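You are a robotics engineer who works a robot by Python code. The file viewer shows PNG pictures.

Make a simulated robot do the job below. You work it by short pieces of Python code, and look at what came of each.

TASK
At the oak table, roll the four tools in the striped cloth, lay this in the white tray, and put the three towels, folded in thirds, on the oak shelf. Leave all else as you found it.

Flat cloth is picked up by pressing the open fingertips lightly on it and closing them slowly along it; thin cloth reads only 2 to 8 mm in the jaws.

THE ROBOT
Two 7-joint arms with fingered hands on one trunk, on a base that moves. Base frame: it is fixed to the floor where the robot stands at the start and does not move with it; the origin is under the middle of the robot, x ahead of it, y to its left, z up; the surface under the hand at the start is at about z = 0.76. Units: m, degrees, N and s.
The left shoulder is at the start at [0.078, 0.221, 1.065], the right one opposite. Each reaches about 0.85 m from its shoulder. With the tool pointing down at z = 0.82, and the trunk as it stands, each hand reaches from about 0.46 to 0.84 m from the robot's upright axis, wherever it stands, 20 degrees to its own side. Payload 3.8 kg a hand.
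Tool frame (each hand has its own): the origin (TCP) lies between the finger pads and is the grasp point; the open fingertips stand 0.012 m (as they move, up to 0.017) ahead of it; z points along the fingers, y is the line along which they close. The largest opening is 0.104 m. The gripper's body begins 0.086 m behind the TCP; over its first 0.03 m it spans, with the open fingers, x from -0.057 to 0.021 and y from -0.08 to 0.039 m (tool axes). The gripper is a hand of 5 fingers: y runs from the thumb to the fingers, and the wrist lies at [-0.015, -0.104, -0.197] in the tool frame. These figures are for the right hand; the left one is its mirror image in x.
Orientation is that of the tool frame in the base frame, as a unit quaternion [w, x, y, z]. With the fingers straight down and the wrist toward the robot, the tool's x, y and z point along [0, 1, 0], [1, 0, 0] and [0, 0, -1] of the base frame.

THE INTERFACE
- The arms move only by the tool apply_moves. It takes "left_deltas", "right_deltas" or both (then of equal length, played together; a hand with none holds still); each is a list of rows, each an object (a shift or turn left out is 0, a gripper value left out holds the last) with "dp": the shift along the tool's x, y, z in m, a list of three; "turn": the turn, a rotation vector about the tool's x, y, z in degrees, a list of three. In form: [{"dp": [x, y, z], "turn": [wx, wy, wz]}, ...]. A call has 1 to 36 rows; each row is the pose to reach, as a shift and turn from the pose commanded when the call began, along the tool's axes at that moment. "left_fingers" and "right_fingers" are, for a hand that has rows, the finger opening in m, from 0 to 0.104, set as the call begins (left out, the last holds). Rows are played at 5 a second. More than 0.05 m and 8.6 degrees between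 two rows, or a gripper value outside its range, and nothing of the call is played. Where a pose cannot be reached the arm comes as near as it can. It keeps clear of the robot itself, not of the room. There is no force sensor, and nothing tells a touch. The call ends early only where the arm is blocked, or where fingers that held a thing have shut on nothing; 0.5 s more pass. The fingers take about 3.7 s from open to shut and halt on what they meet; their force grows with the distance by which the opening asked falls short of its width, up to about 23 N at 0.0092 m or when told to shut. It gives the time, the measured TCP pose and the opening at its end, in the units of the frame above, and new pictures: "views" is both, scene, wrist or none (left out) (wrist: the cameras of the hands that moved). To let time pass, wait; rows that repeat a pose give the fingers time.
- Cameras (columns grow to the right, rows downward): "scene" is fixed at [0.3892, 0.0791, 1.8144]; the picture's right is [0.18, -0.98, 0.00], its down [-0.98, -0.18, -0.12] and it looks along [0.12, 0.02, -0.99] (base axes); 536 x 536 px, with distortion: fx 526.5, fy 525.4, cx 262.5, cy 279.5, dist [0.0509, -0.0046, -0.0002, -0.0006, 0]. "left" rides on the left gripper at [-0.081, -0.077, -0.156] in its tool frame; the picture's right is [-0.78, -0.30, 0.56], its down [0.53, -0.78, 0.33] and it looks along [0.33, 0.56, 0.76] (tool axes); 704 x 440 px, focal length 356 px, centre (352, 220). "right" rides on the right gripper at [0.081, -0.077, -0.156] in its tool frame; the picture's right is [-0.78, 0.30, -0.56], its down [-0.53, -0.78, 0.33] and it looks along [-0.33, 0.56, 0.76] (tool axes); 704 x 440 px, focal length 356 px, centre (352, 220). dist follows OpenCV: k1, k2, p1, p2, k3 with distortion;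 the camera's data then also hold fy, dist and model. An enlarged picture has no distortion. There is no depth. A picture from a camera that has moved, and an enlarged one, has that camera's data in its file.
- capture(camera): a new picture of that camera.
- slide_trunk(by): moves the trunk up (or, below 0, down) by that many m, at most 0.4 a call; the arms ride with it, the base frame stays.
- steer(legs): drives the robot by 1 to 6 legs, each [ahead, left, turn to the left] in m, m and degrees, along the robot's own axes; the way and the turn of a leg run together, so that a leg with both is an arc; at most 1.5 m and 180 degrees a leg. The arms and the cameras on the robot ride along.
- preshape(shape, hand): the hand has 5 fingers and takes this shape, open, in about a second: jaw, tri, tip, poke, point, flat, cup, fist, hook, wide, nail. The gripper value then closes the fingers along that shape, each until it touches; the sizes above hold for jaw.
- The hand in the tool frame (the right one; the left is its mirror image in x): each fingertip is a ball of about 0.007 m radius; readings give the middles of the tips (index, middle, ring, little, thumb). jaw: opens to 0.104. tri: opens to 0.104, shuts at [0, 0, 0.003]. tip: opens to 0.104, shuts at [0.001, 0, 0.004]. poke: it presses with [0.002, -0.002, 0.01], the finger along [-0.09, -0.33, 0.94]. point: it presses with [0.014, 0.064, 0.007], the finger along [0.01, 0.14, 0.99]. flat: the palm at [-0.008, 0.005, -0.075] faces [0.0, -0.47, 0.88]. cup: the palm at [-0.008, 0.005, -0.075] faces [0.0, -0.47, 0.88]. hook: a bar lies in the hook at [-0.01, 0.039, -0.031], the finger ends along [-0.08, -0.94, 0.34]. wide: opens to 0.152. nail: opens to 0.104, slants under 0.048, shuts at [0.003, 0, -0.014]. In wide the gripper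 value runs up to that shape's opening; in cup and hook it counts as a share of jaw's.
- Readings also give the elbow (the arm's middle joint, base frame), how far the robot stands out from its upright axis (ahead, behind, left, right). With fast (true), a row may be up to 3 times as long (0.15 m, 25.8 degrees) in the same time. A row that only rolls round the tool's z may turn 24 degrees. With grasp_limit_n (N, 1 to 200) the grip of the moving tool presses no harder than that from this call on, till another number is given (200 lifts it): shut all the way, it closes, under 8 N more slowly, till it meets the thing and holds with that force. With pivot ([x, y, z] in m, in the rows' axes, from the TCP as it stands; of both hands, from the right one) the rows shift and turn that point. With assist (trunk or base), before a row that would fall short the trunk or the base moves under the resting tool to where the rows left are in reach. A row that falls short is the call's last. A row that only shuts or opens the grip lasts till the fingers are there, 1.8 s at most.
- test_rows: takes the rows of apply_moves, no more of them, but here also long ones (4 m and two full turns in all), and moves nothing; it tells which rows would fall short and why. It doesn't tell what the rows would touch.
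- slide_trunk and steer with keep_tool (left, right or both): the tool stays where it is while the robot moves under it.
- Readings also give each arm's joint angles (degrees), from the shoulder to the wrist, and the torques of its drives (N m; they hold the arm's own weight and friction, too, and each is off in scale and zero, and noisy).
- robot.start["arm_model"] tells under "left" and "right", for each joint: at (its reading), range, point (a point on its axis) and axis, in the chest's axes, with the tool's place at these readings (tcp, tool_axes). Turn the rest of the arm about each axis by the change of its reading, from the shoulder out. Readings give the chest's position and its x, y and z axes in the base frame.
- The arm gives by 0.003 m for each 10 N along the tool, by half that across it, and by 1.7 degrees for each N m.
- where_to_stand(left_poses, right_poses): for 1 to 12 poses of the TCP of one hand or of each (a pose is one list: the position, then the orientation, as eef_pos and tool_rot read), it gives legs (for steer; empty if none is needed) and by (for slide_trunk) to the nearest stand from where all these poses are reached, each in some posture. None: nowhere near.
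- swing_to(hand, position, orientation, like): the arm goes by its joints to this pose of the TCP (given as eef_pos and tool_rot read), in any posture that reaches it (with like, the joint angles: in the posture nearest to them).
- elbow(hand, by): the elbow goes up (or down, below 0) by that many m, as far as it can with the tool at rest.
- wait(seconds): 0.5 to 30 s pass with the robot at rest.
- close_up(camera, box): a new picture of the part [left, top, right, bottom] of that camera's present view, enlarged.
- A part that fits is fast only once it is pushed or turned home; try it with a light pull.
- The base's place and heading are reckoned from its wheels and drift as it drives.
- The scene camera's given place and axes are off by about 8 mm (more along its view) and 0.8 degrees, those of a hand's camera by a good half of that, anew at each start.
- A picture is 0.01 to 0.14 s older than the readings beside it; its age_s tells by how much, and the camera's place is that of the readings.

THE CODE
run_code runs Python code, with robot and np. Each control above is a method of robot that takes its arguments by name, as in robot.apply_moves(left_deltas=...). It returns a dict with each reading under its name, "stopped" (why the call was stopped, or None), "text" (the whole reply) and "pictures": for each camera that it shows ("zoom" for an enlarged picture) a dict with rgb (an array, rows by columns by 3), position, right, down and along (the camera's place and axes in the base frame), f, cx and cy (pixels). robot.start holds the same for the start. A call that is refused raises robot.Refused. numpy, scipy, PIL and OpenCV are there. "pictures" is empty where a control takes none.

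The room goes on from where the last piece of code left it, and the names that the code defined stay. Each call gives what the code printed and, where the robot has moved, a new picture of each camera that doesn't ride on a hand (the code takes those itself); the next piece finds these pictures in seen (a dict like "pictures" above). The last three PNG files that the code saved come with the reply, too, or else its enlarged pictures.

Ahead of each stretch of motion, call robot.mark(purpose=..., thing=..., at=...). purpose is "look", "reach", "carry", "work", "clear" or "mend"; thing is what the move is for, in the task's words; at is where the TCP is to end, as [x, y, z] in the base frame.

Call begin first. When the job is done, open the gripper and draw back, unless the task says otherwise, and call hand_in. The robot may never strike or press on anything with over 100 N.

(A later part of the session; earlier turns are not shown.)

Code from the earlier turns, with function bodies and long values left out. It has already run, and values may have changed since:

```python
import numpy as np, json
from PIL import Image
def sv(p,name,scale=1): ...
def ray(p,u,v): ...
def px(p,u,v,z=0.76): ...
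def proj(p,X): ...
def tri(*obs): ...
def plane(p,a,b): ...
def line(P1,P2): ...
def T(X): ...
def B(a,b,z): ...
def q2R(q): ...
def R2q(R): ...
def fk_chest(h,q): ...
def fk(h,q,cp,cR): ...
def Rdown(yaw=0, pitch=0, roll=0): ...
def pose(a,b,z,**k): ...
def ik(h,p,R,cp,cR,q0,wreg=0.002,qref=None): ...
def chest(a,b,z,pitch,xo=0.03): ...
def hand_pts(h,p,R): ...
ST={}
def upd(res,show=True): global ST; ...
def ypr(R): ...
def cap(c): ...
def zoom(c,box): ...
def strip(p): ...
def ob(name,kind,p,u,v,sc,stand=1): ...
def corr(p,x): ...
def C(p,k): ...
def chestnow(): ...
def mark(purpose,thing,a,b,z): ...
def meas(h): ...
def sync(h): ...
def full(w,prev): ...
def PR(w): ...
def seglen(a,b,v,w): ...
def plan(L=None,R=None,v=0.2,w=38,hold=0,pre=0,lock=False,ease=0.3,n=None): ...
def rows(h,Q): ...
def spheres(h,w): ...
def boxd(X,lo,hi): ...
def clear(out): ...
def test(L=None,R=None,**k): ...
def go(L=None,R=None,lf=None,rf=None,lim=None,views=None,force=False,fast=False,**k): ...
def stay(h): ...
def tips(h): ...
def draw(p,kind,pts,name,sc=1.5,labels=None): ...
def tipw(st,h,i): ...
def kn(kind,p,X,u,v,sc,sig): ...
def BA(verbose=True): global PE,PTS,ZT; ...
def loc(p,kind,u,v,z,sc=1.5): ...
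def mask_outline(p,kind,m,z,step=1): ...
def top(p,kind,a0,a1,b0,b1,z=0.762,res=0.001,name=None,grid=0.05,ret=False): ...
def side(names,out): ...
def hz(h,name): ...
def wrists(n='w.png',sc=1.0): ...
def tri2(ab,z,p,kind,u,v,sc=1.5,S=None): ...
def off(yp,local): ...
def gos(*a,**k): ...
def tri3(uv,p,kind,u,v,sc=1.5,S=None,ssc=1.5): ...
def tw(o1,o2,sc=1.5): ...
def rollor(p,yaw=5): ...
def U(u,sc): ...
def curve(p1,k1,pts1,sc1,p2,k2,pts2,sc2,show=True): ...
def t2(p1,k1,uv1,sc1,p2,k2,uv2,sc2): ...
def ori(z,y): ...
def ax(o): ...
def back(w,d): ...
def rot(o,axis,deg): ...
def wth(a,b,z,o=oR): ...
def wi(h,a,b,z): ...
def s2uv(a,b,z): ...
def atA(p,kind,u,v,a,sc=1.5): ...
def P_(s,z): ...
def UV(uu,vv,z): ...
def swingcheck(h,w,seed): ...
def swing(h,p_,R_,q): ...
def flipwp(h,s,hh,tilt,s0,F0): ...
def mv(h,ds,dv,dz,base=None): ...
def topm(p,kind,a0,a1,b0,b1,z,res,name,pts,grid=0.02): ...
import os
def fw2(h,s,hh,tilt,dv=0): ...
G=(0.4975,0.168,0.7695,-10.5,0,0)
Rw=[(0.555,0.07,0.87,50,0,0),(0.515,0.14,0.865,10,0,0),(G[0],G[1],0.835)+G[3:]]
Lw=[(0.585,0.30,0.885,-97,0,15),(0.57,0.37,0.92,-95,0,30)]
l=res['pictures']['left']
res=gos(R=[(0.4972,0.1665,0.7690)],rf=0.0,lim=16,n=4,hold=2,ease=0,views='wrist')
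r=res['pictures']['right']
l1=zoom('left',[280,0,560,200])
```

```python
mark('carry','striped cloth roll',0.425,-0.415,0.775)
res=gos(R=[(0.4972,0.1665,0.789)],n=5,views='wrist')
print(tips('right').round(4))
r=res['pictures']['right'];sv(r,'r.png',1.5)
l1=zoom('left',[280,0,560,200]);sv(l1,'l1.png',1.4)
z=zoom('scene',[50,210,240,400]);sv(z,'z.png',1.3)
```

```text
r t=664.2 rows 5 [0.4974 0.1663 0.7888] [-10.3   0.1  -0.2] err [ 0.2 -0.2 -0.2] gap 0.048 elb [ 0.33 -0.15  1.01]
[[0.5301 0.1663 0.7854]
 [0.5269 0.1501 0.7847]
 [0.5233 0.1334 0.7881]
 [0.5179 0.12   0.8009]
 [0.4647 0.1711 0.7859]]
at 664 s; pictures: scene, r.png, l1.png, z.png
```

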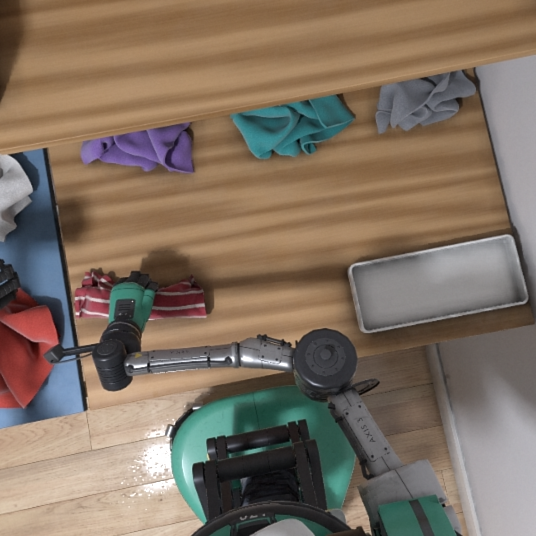

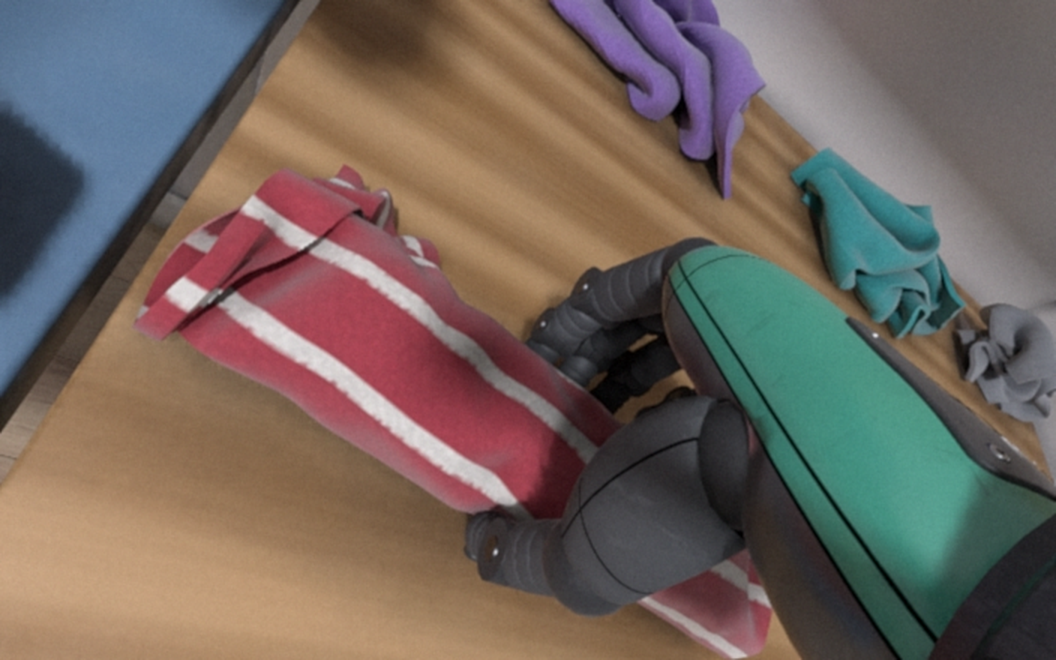

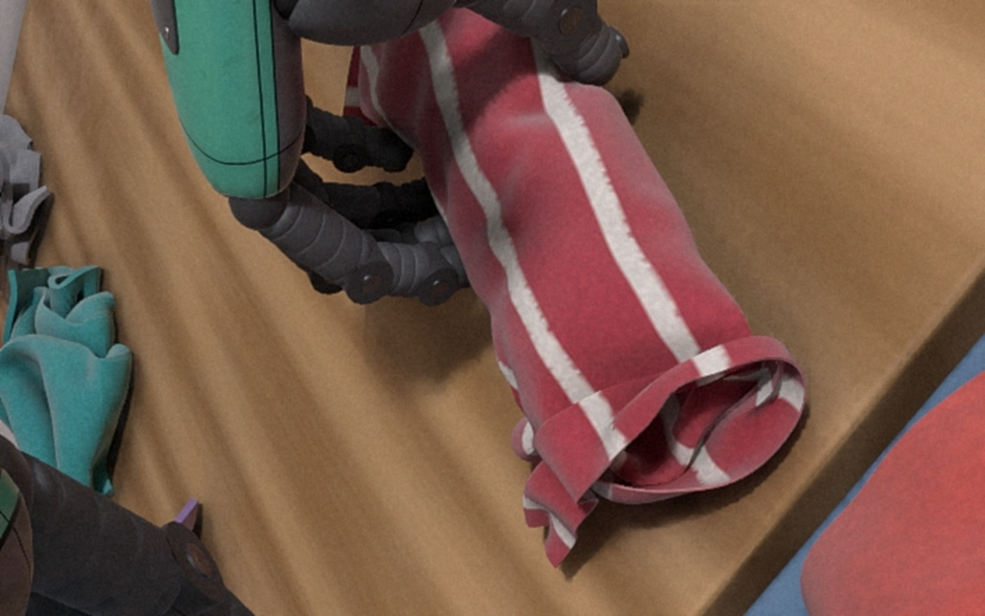

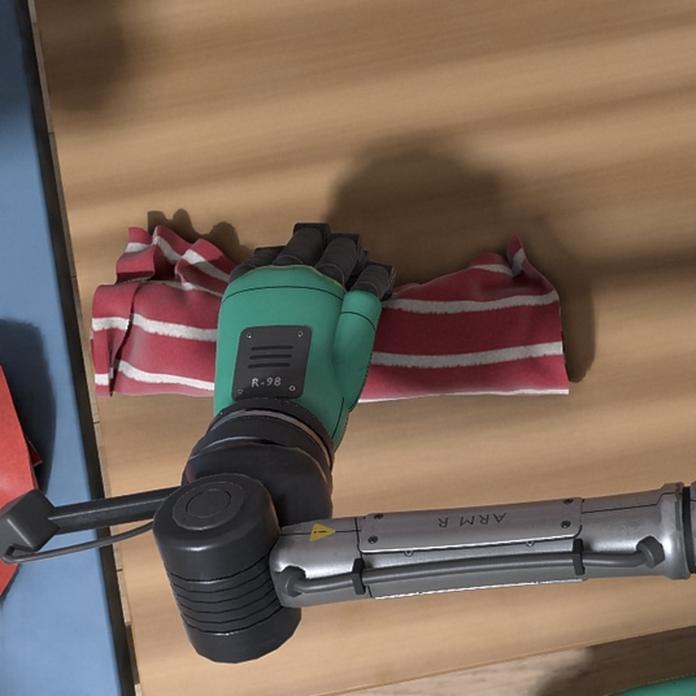

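```python
Rw=[(0.497,0.12,0.808,-10,0,0),(0.485,-0.02,0.835,-8,0,0),(0.455,-0.18,0.852,-4,0,0),(0.415,-0.34,0.852,-1,0,0),(0.398,-0.421,0.842,0,0,0)]
t=test(R=Rw,v=0.12)
if 'every row' in t['text']:
    res=gos(R=Rw,v=0.12,ease=0.7,views='wrist')
    print(tips('right').round(4),ST['right_joint angles'])
    r=res['pictures']['right'];sv(r,'r.png',1.5)
    z=zoom('scene',[335,205,535,355]);sv(z,'z.png',1.5)
```

```text
27 rows {'shelf': 0.221, 'wall': 0.124, 'hands': 0.075}
every row is in reach
right fingertips at the last pose, as now bent (base frame): [[0.552, -0.231, 0.839], [0.558, -0.247, 0.839], [0.563, -0.262, 0.843], [0.566, -0.277, 0.855], [0.494, -0.26, 0.84]]
  r t=670.3 rows 29 [ 0.3993 -0.4213  0.8426] [-0.2  0.1 -0.2] err [ 1.3 -0.3  0.6] gap 0.048 elb [-0.01 -0.5   1.15]
[[ 0.4315 -0.4155  0.8392]
 [ 0.4311 -0.432   0.8385]
 [ 0.4306 -0.4491  0.8419]
 [ 0.4276 -0.4632  0.8547]
 [ 0.3663 -0.4223  0.8397]] [75.9, 110.9, -84.1, 128.4, 67.3, -37.2, 29.9]
at 671 s; pictures: scene, r.png, z.png
```

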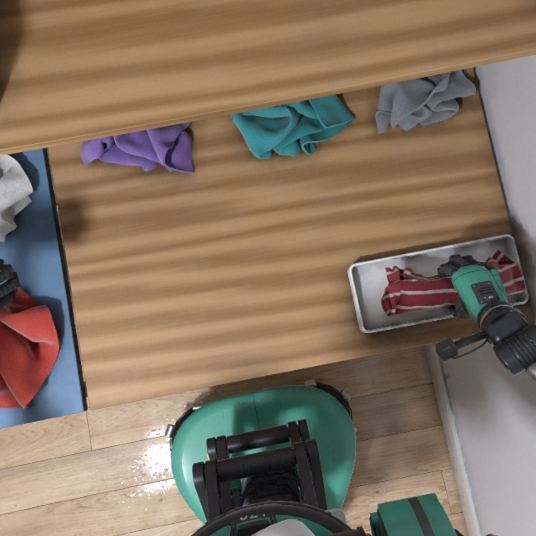

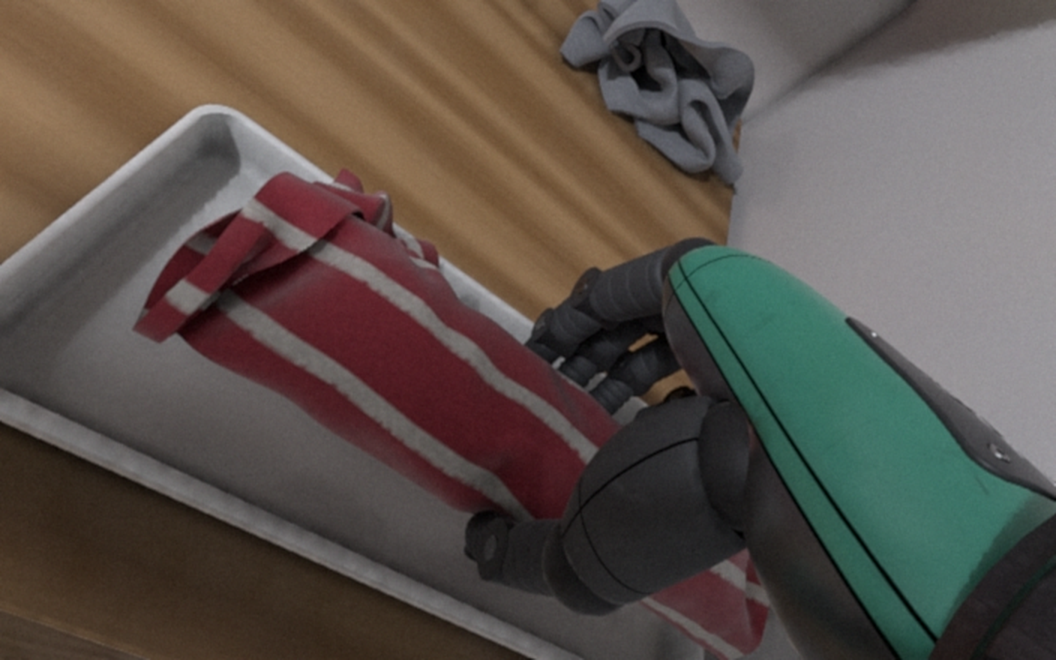

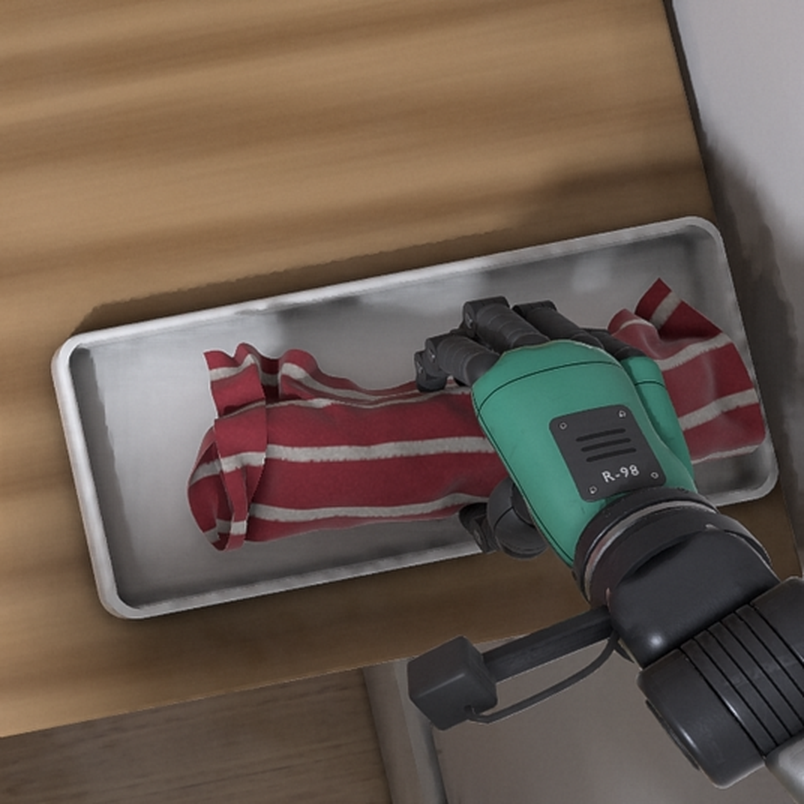

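```python
top(z,'scene',0.32,0.52,-0.62,-0.22,z=0.838,res=0.0005,name='t1.png',grid=0.02)
top(z,'scene',0.32,0.52,-0.62,-0.22,z=0.788,res=0.0005,name='t2.png',grid=0.02)
top(r,'right',0.32,0.52,-0.62,-0.22,z=0.787,res=0.0005,name='t3.png',grid=0.02)
print(t2(z,'scene',(206,352),1.5,r,'right',(346,170),1.5))
```

```text
(array([ 0.466 , -0.3178,  0.8264]), 0.0015)
at 671 s; pictures: t1.png, t2.png, t3.png
```

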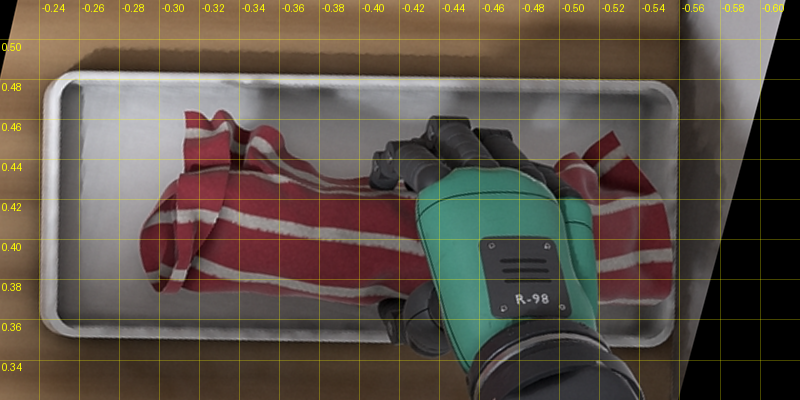

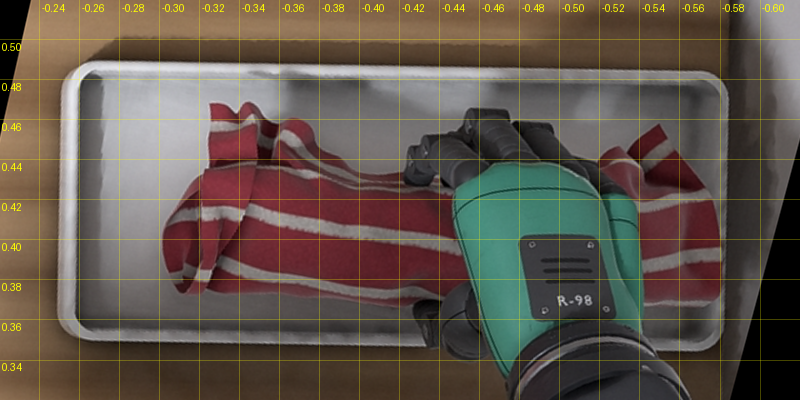

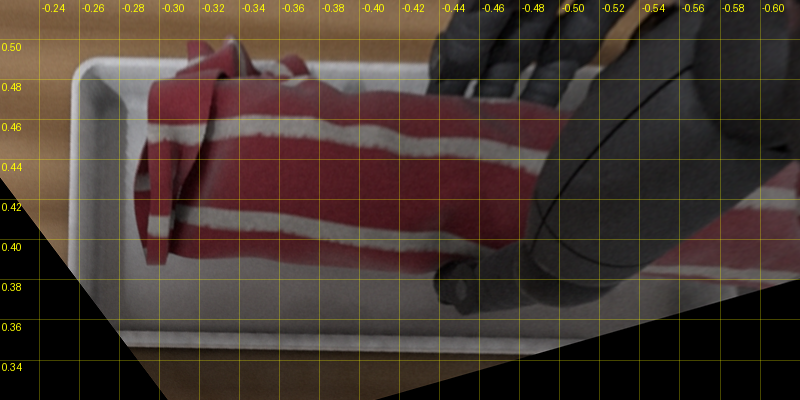

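```python
Rw=[(0.406,-0.419,0.818,0,0,0),(0.411,-0.418,0.792,0,0,0),(0.415,-0.418,0.7735,0,0,0)]
res=gos(R=Rw,v=0.06,ease=0.5,views='wrist')
print(tips('right').round(4),ST['right_joint angles'])
r=res['pictures']['right'];sv(r,'r.png',1.5)
z=zoom('scene',[335,205,535,355]);sv(z,'z.png',1.5)
```

```text
r t=672.7 rows 9 [ 0.4166 -0.4186  0.7755] [ 0.1  0.1 -0.2] err [ 1.6 -0.6  2. ] gap 0.048 elb [ 0.03 -0.51  1.13]
[[ 0.4488 -0.4126  0.7721]
 [ 0.4486 -0.4291  0.7714]
 [ 0.4481 -0.4462  0.7748]
 [ 0.4452 -0.4604  0.7876]
 [ 0.3836 -0.4198  0.7726]] [72.0, 101.8, -90.6, 121.2, 53.3, -30.4, 40.3]
at 673 s; pictures: scene, r.png, z.png
```

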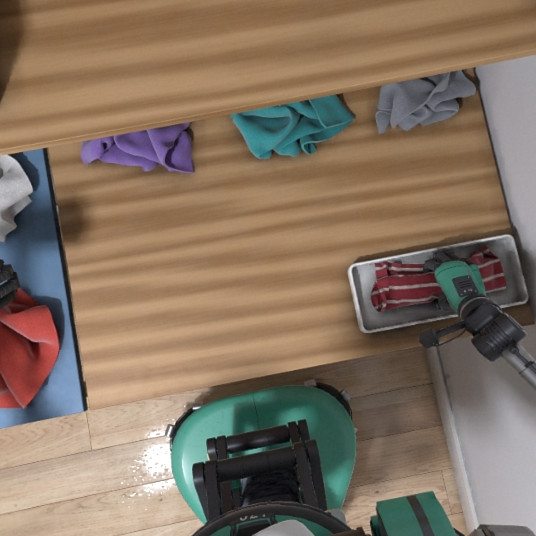

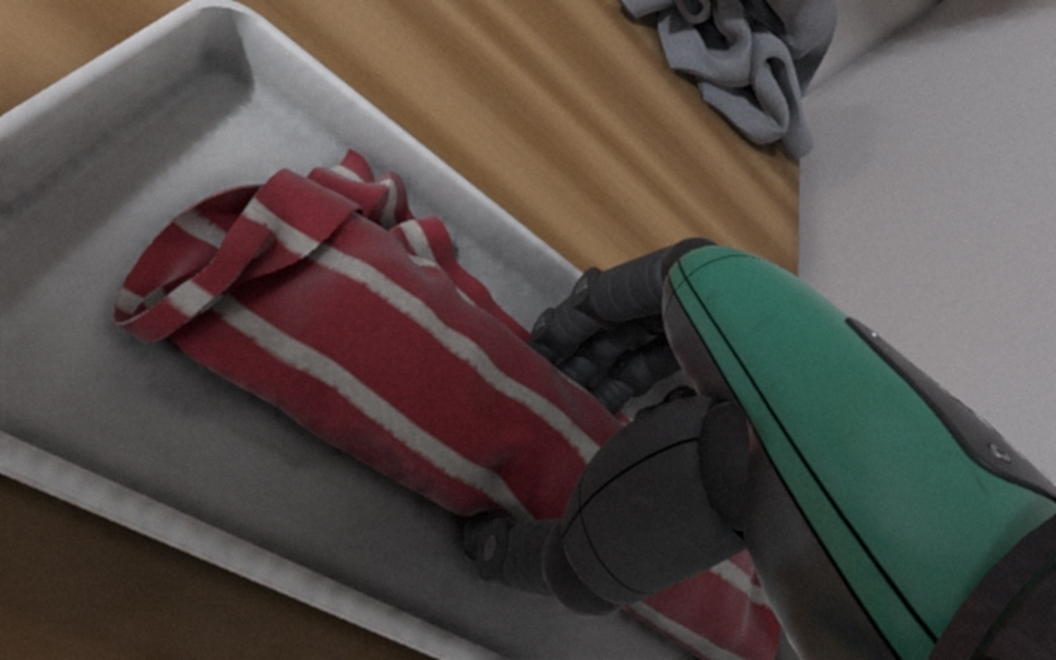

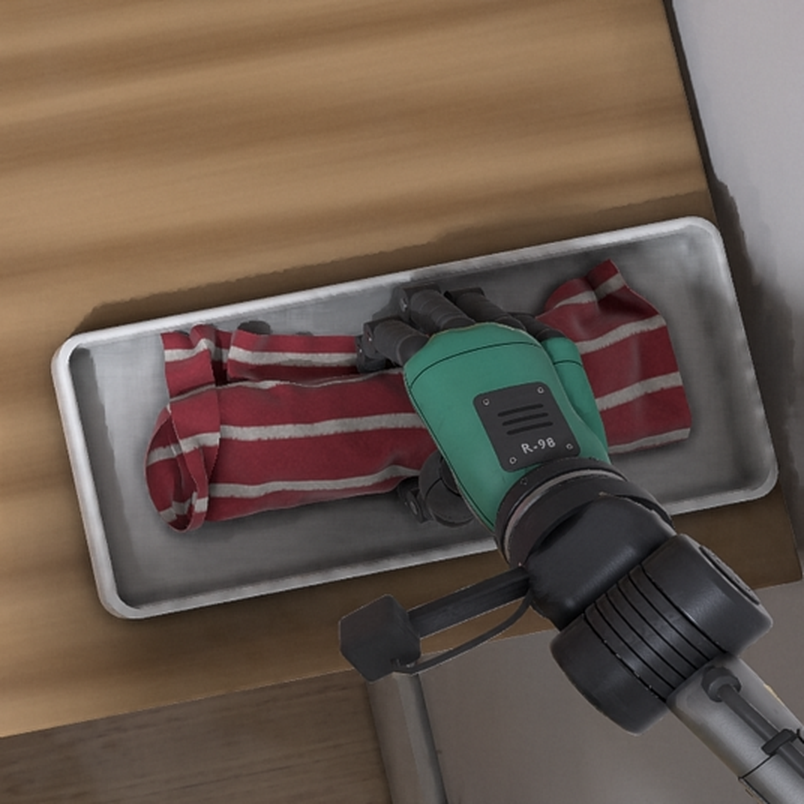

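```python
mark('clear','striped cloth roll',0.47,-0.33,0.90)
res=gos(R=[(0.4155,-0.418,0.7765,0,0,0)],rf=0.068,n=4,ease=0)
res=gos(R=[(0.416,-0.418,0.81,0,0,0),(0.425,-0.41,0.845,0,3,0),(0.47,-0.345,0.885,0,10,0)],v=0.1,views='wrist')
r=res['pictures']['right'];sv(r,'r.png',1.5)
z=zoom('scene',[335,205,535,355]);sv(z,'z.png',1.5)
print(ST['right_joint angles'])
```

```text
r t=675.1 rows 4 [ 0.4169 -0.4186  0.7772] [ 0.3  0.1 -0.3] err [ 1.4 -0.6  0.7] gap 0.0688 elb [ 0.03 -0.51  1.13]
  r t=677.5 rows 10 [ 0.4716 -0.3444  0.8862] [ 0.2 10.3 -0.2] err [1.6 0.6 1.2] gap 0.0688 elb [ 0.05 -0.51  1.12]
[80.7, 98.3, -81.1, 131.8, 48.9, -44.2, 51.7]
at 677 s; pictures: scene, r.png, z.png
```

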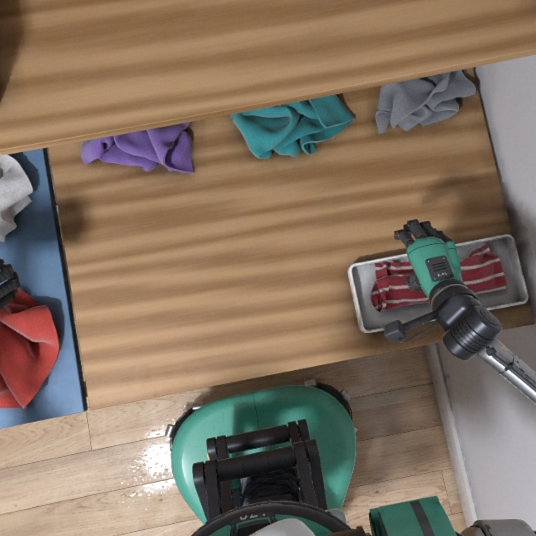

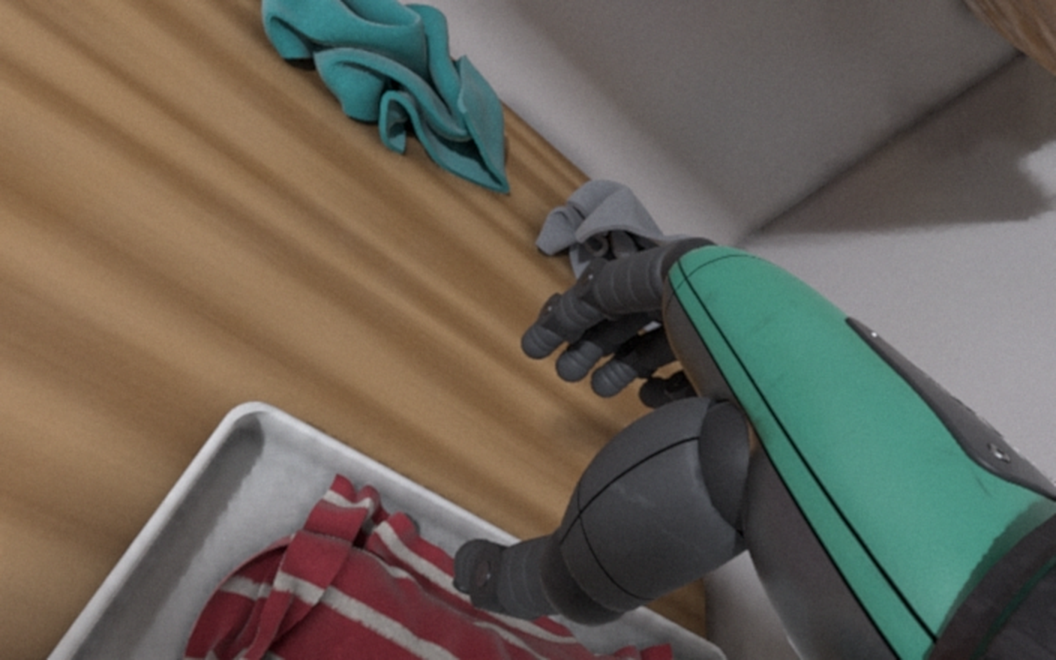

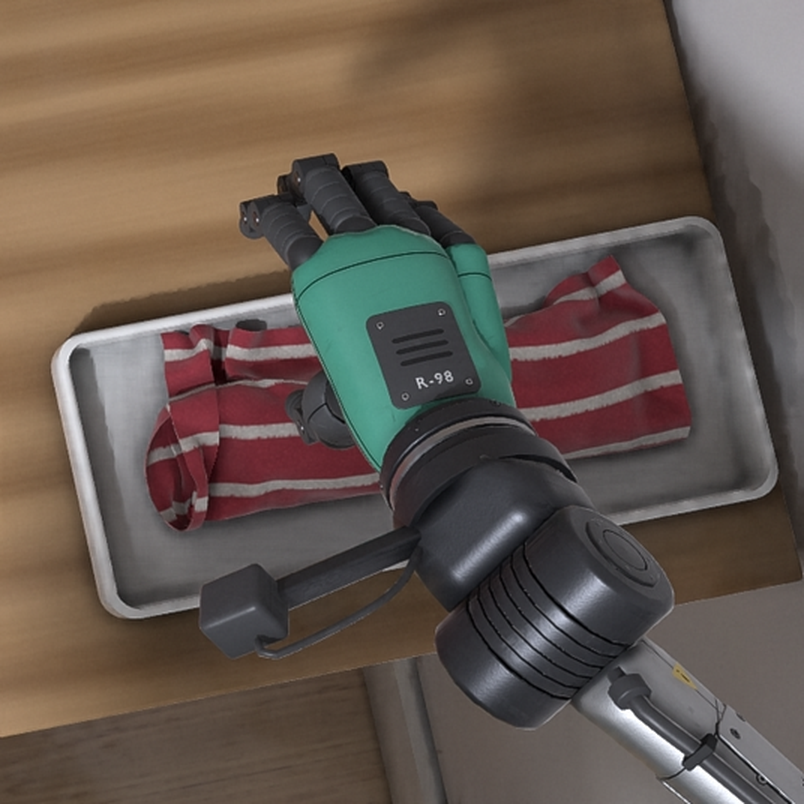

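```python
mark('reach','purple towel',0.760,0.024,0.787)
Rw=[(0.54,-0.25,0.885,0,20,5),(0.62,-0.13,0.865,0,32,12)]
t=test(R=Rw)
if 'every row' in t['text']:
    res=gos(R=Rw,rf=0.036,v=0.2,views='wrist')
    r=res['pictures']['right'];sv(r,'r.png',1.5);rT1=r
    z=zoom('scene',[335,205,535,355]);sv(z,'z.png',1.5)
    top(z,'scene',0.32,0.52,-0.62,-0.22,z=0.78,res=0.0004,name='t1.png',grid=0.02)
    print(ST['right_joint angles'])
```

```text
9 rows {'shelf': 0.136, 'wall': 0.208, 'hands': 0.347}
every row is in reach
right fingertips at the last pose, as now bent (base frame): [[0.659, 0.119, 0.885], [0.665, 0.103, 0.882], [0.67, 0.088, 0.882], [0.669, 0.069, 0.889], [0.592, 0.096, 0.842]]
  r t=679.7 rows 9 [ 0.6203 -0.1297  0.8662] [-0.  32.1 12.1] err [0.3 0.3 1.2] gap 0.0356 elb [ 0.24 -0.44  1.02]
[73.7, 52.1, -83.3, 112.3, -0.7, -55.4, 97.4]
at 680 s; pictures: scene, r.png, z.png, t1.png
```

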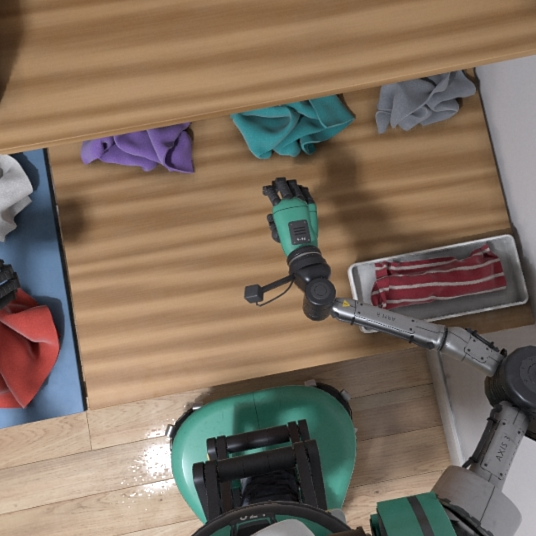

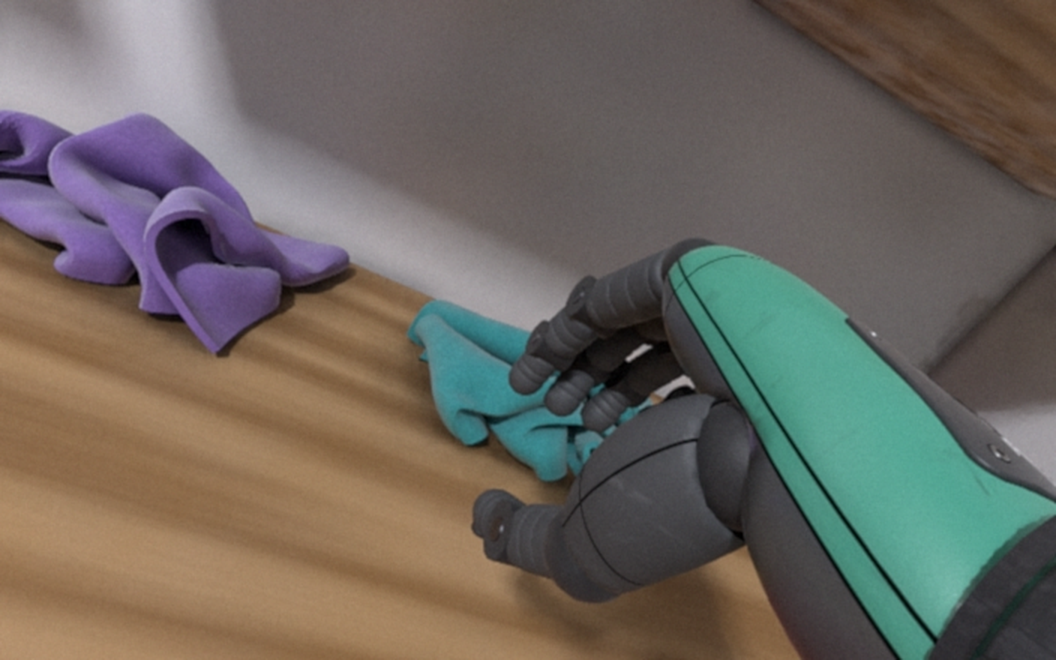

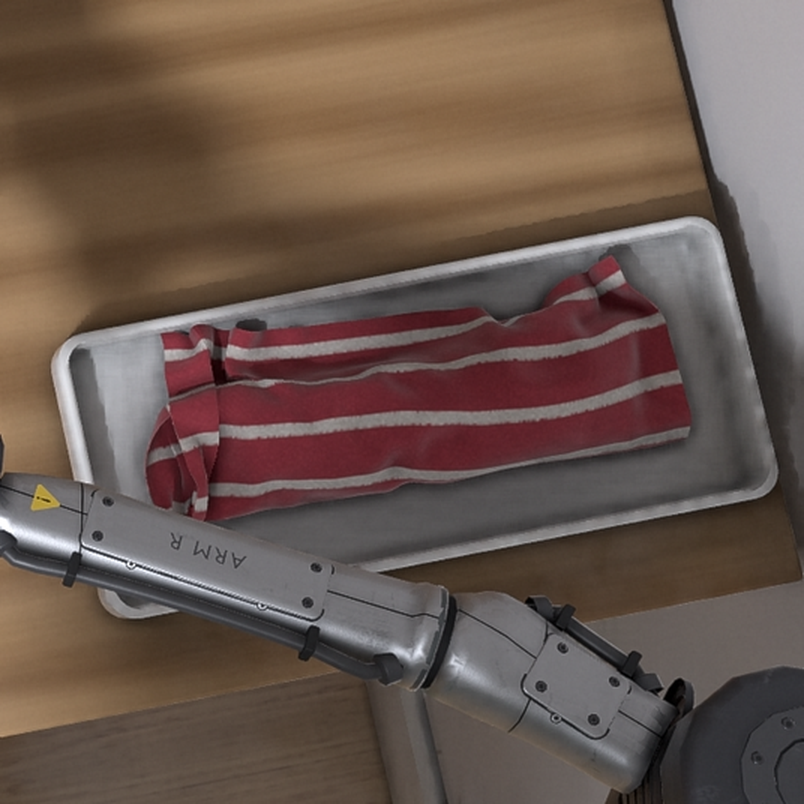

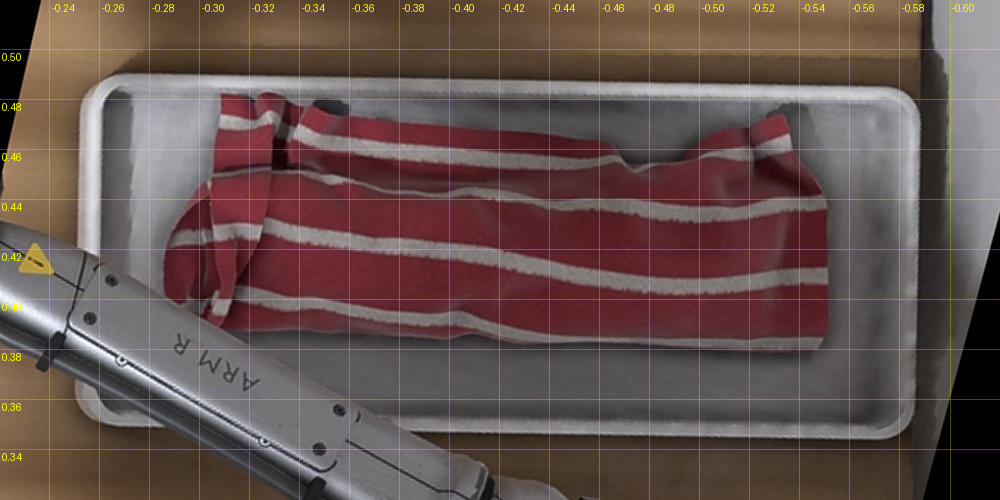

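```python
Rw=[(0.53,-0.27,0.875,0,18,5),(0.44,-0.40,0.86,0,3,0),(0.416,-0.418,0.83,0,0,0)]
seq=[(0.415,-0.418,0.7735,0,0,0),(0.41,-0.418,0.812,0,-10,0),(0.505,-0.418,0.811,0,-10,0),(0.50,-0.418,0.845,0,-5,0),(0.40,-0.418,0.84,0,0,0),(0.404,-0.418,0.80,0,0,0),(0.428,-0.418,0.775,0,0,0)]
t=test(R=Rw+seq)
q=np.array(ST['right_joint angles'])
for w in Rw+seq:
    p_,R_=PR(w);q,e,m,P=ik('right',p_,R_,*chestnow(),q);print(np.round(w,3),q.round(),round(e,4),round(m),T(P[3]).round(2))
zt=z
```

```text
23 rows {'shelf': 0.137, 'wall': 0.127, 'hands': 0.358}
every row is in reach
right fingertips at the last pose, as now bent (base frame): [[0.573, -0.22, 0.772], [0.579, -0.236, 0.772], [0.586, -0.25, 0.775], [0.593, -0.265, 0.788], [0.527, -0.244, 0.773]]
[ 0.53  -0.27   0.875  0.    18.     5.   ] [ 42.  79. -44. 127.  30. -48.  66.] 0.0 17 [ 0.12 -0.5   1.06]
[ 0.44 -0.4   0.86  0.    3.    0.  ] [ 40. 109. -49. 126.  64. -31.  44.] 0.0 18 [ 0.04 -0.5   1.19]
[ 0.416 -0.418  0.83   0.     0.     0.   ] [ 38. 111. -54. 125.  65. -27.  41.] 0.0 19 [ 0.04 -0.5   1.19]
[ 0.415 -0.418  0.774  0.     0.     0.   ] [ 32. 105. -56. 121.  48. -24.  52.] 0.0 23 [ 0.06 -0.51  1.16]
[  0.41   -0.418   0.812   0.    -10.      0.   ] [ 33. 105. -47. 120.  76. -39.  30.] 0.0 24 [ 0.06 -0.51  1.17]
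[  0.505  -0.418   0.811   0.    -10.      0.   ] [ 33.  76. -28. 101.  68. -62.  19.] 0.0 43 [ 0.12 -0.5   1.04]
[ 0.5   -0.418  0.845  0.    -5.     0.   ] [ 28.  85. -25. 107.  71. -55.  23.] 0.0 37 [ 0.1  -0.51  1.09]
[ 0.4   -0.418  0.84   0.     0.     0.   ] [ 41. 115. -57. 128.  66. -25.  40.] 0.0 16 [ 0.02 -0.5   1.21]
[ 0.404 -0.418  0.8    0.     0.     0.   ] [ 36. 110. -58. 125.  54. -24.  49.] 0.0 19 [ 0.04 -0.5   1.19]
[ 0.428 -0.418  0.775  0.     0.     0.   ] [ 30. 102. -53. 119.  52. -25.  49.] 0.0 25 [ 0.06 -0.51  1.16]
at 680 s; pictures: scene
```

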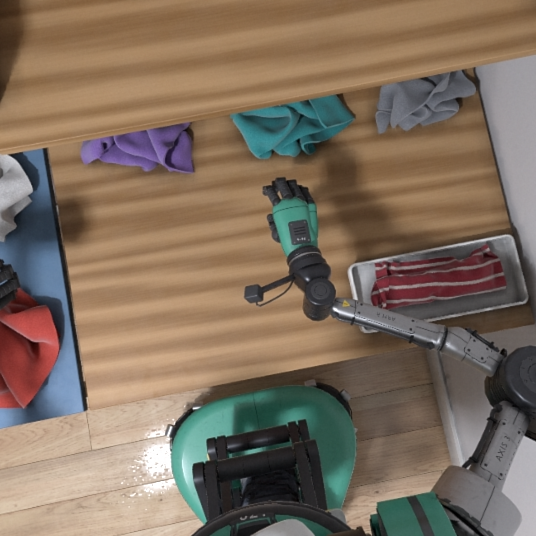

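```python
zp1=zoom('right',[0,50,260,260])
mark('mend','striped cloth roll',0.415,-0.418,0.7735)
res=gos(R=Rw,rf=0.07,v=0.2,views='wrist')
rA=res['pictures']['right'];sv(rA,'r.png',1.5);sv(zp1,'zp1.png',1.4)
topm(rA,'right',0.32,0.52,-0.62,-0.22,0.775,0.0004,'t1.png',tips('right'))
```

```text
r t=682.4 rows 11 [ 0.417  -0.4188  0.8307] [-0.   0.4 -0.2] err [ 1.  -0.8  0.7] gap 0.0704 elb [ 0.01 -0.51  1.13]
at 682 s; pictures: scene, r.png, zp1.png, t1.png
```

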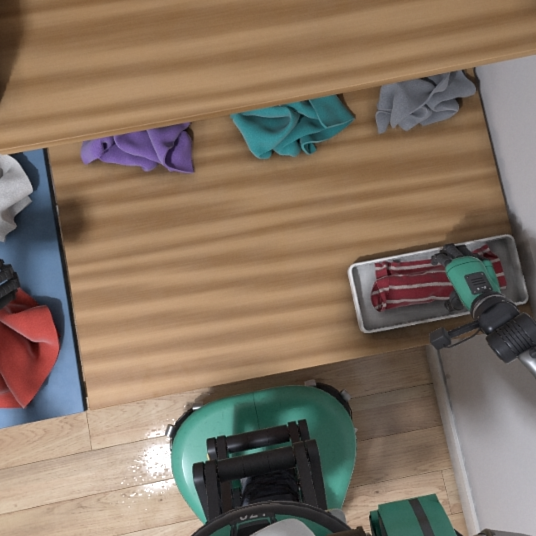

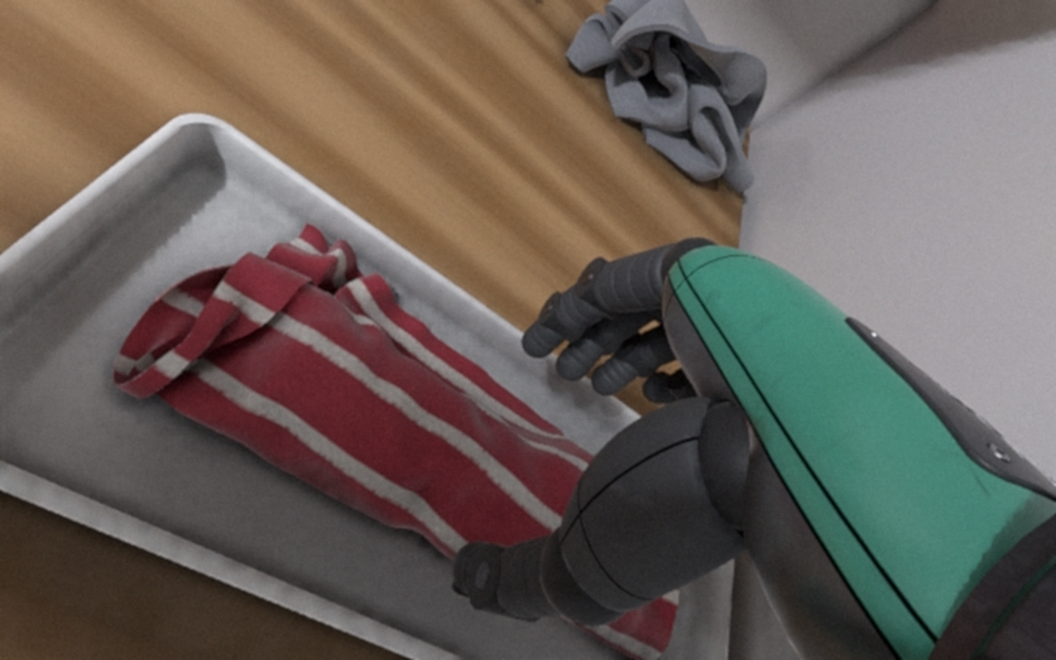

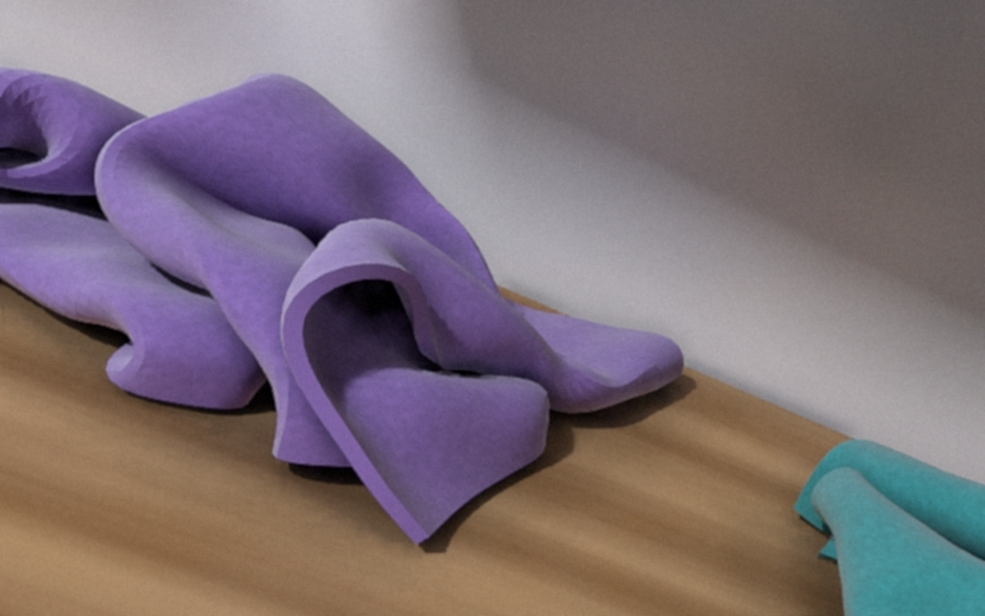

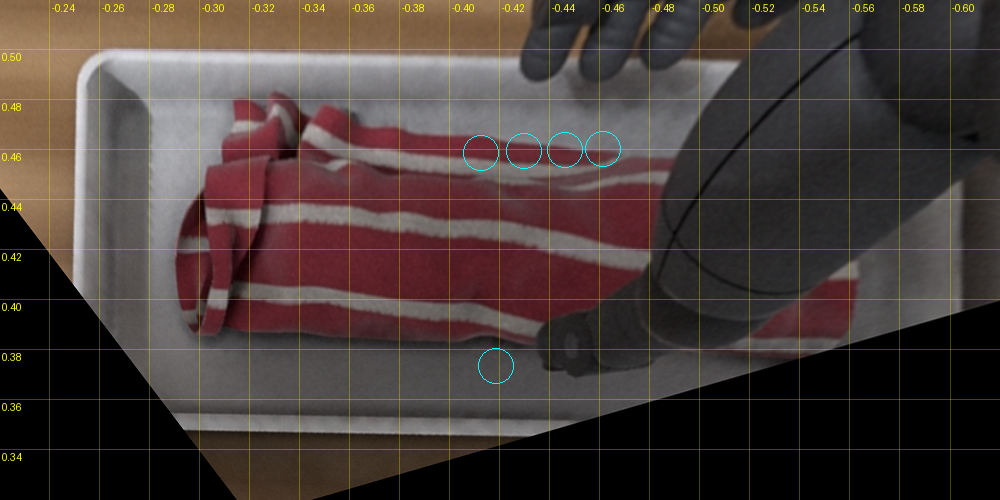

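```python
res=gos(R=[(0.4148,-0.418,0.7742,0,0,0)],v=0.08)
res=gos(R=[(0.4148,-0.418,0.7742,0,0,0)],rf=0.0,lim=16,n=5,hold=2,ease=0,views='wrist')
rB=res['pictures']['right'];sv(rB,'r.png',1.5)
print(tips('right').round(4))
# rim height: the z at which the far rim's outer edge agrees in both views
for zz_ in (0.786,0.79,0.794):
    top(rA,'right',0.46,0.52,-0.42,-0.23,z=zz_,res=0.0004,name='a%d.png'%(zz_*1000),grid=0.01)
    top(rB,'right',0.46,0.52,-0.42,-0.23,z=zz_,res=0.0004,name='b%d.png'%(zz_*1000),grid=0.01)
im=Image.new('RGB',(960,460))
for i,zz_ in enumerate((0.786,0.79,0.794)):
    for j,c_ in enumerate('ab'):
        n_='%s%d.png'%(c_,zz_*1000);im.paste(Image.open(n_),(j*480,i*153));os.remove(n_)
im.save('cmp.png')
```

```text
r t=683.8 rows 5 [ 0.4162 -0.4183  0.7753] [ 0.1  0.4 -0.2] err [ 1.4 -0.3  1.1] gap 0.0704 elb [ 0.03 -0.51  1.12]
  r t=687.5 rows 7 [ 0.4157 -0.4183  0.7757] [-0.   0.3 -0.2] err [ 0.9 -0.3  1.5] gap 0.0452 elb [ 0.03 -0.51  1.12]
[[ 0.4369 -0.4135  0.7719]
 [ 0.4347 -0.4293  0.7717]
 [ 0.4331 -0.4463  0.7753]
 [ 0.4314 -0.4617  0.7881]
 [ 0.3703 -0.4166  0.772 ]]
at 688 s; pictures: scene, r.png, cmp.png
```

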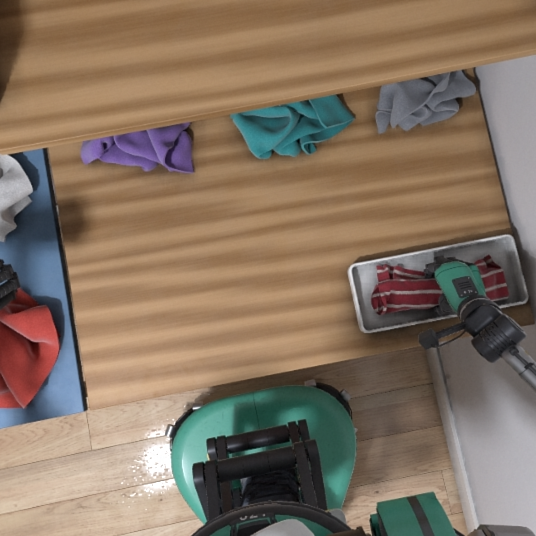

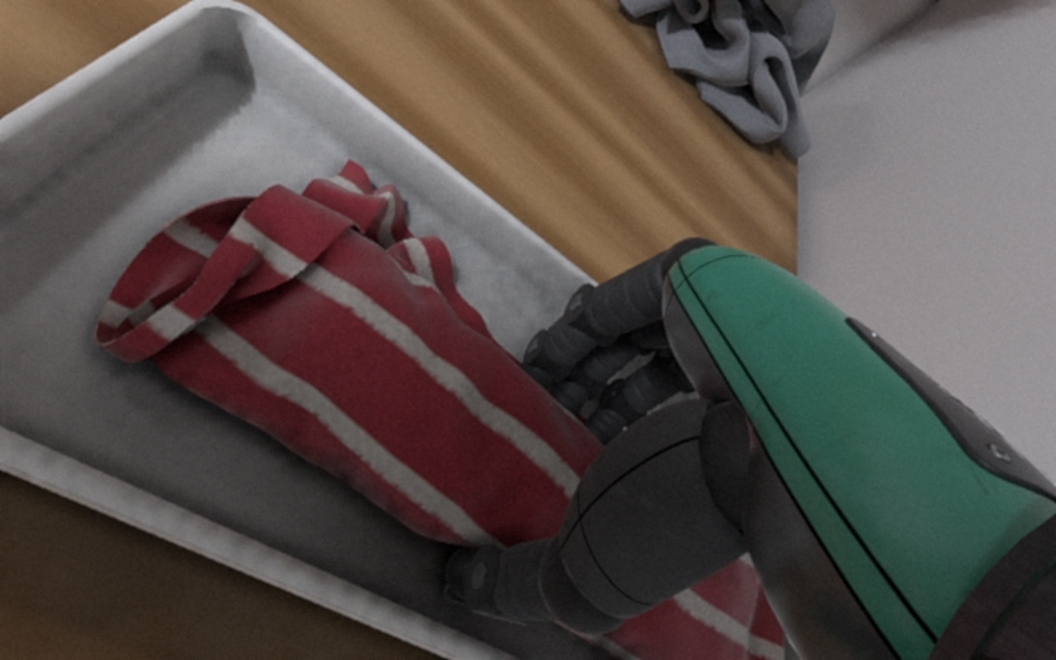

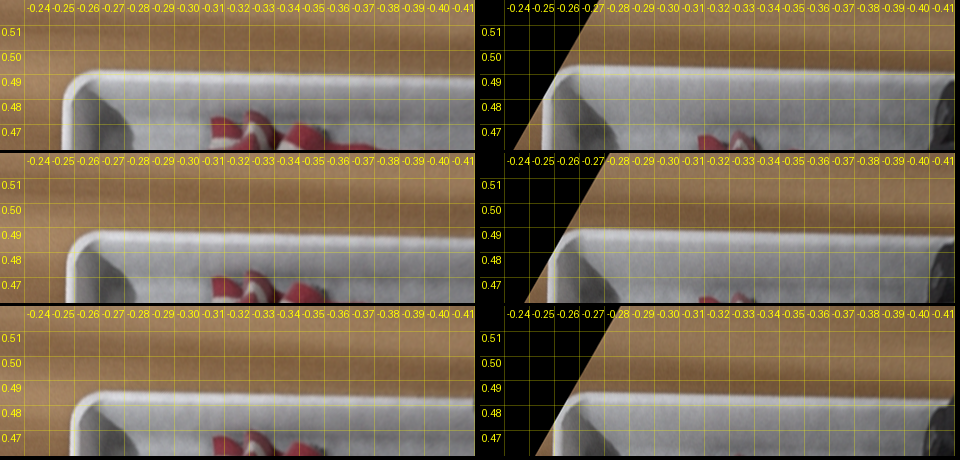

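```python
mark('work','striped cloth roll',0.51,-0.418,0.812)
res=gos(R=[(0.417,-0.418,0.795,0,0,0),(0.42,-0.418,0.818,0,-7,0)],v=0.05,w=10,views='wrist')
r=res['pictures']['right'];sv(r,'r.png',1.5)
print(tips('right').round(4))
z=zoom('scene',[335,205,535,355]);sv(z,'z.png',1.5)
top(z,'scene',0.32,0.52,-0.62,-0.22,z=0.81,res=0.0004,name='t1.png',grid=0.02)
```

```text
r t=689.6 rows 8 [ 0.4207 -0.4182  0.8193] [ 0.  -7.   0.1] err [ 0.7 -0.2  1.3] gap 0.0012 elb [ 0.04 -0.51  1.13]
[[ 0.4239 -0.4091  0.8148]
 [ 0.4213 -0.4293  0.8143]
 [ 0.4311 -0.4466  0.8187]
 [ 0.4247 -0.4611  0.8305]
 [ 0.3969 -0.4163  0.8193]]
at 690 s; pictures: scene, r.png, z.png, t1.png
```

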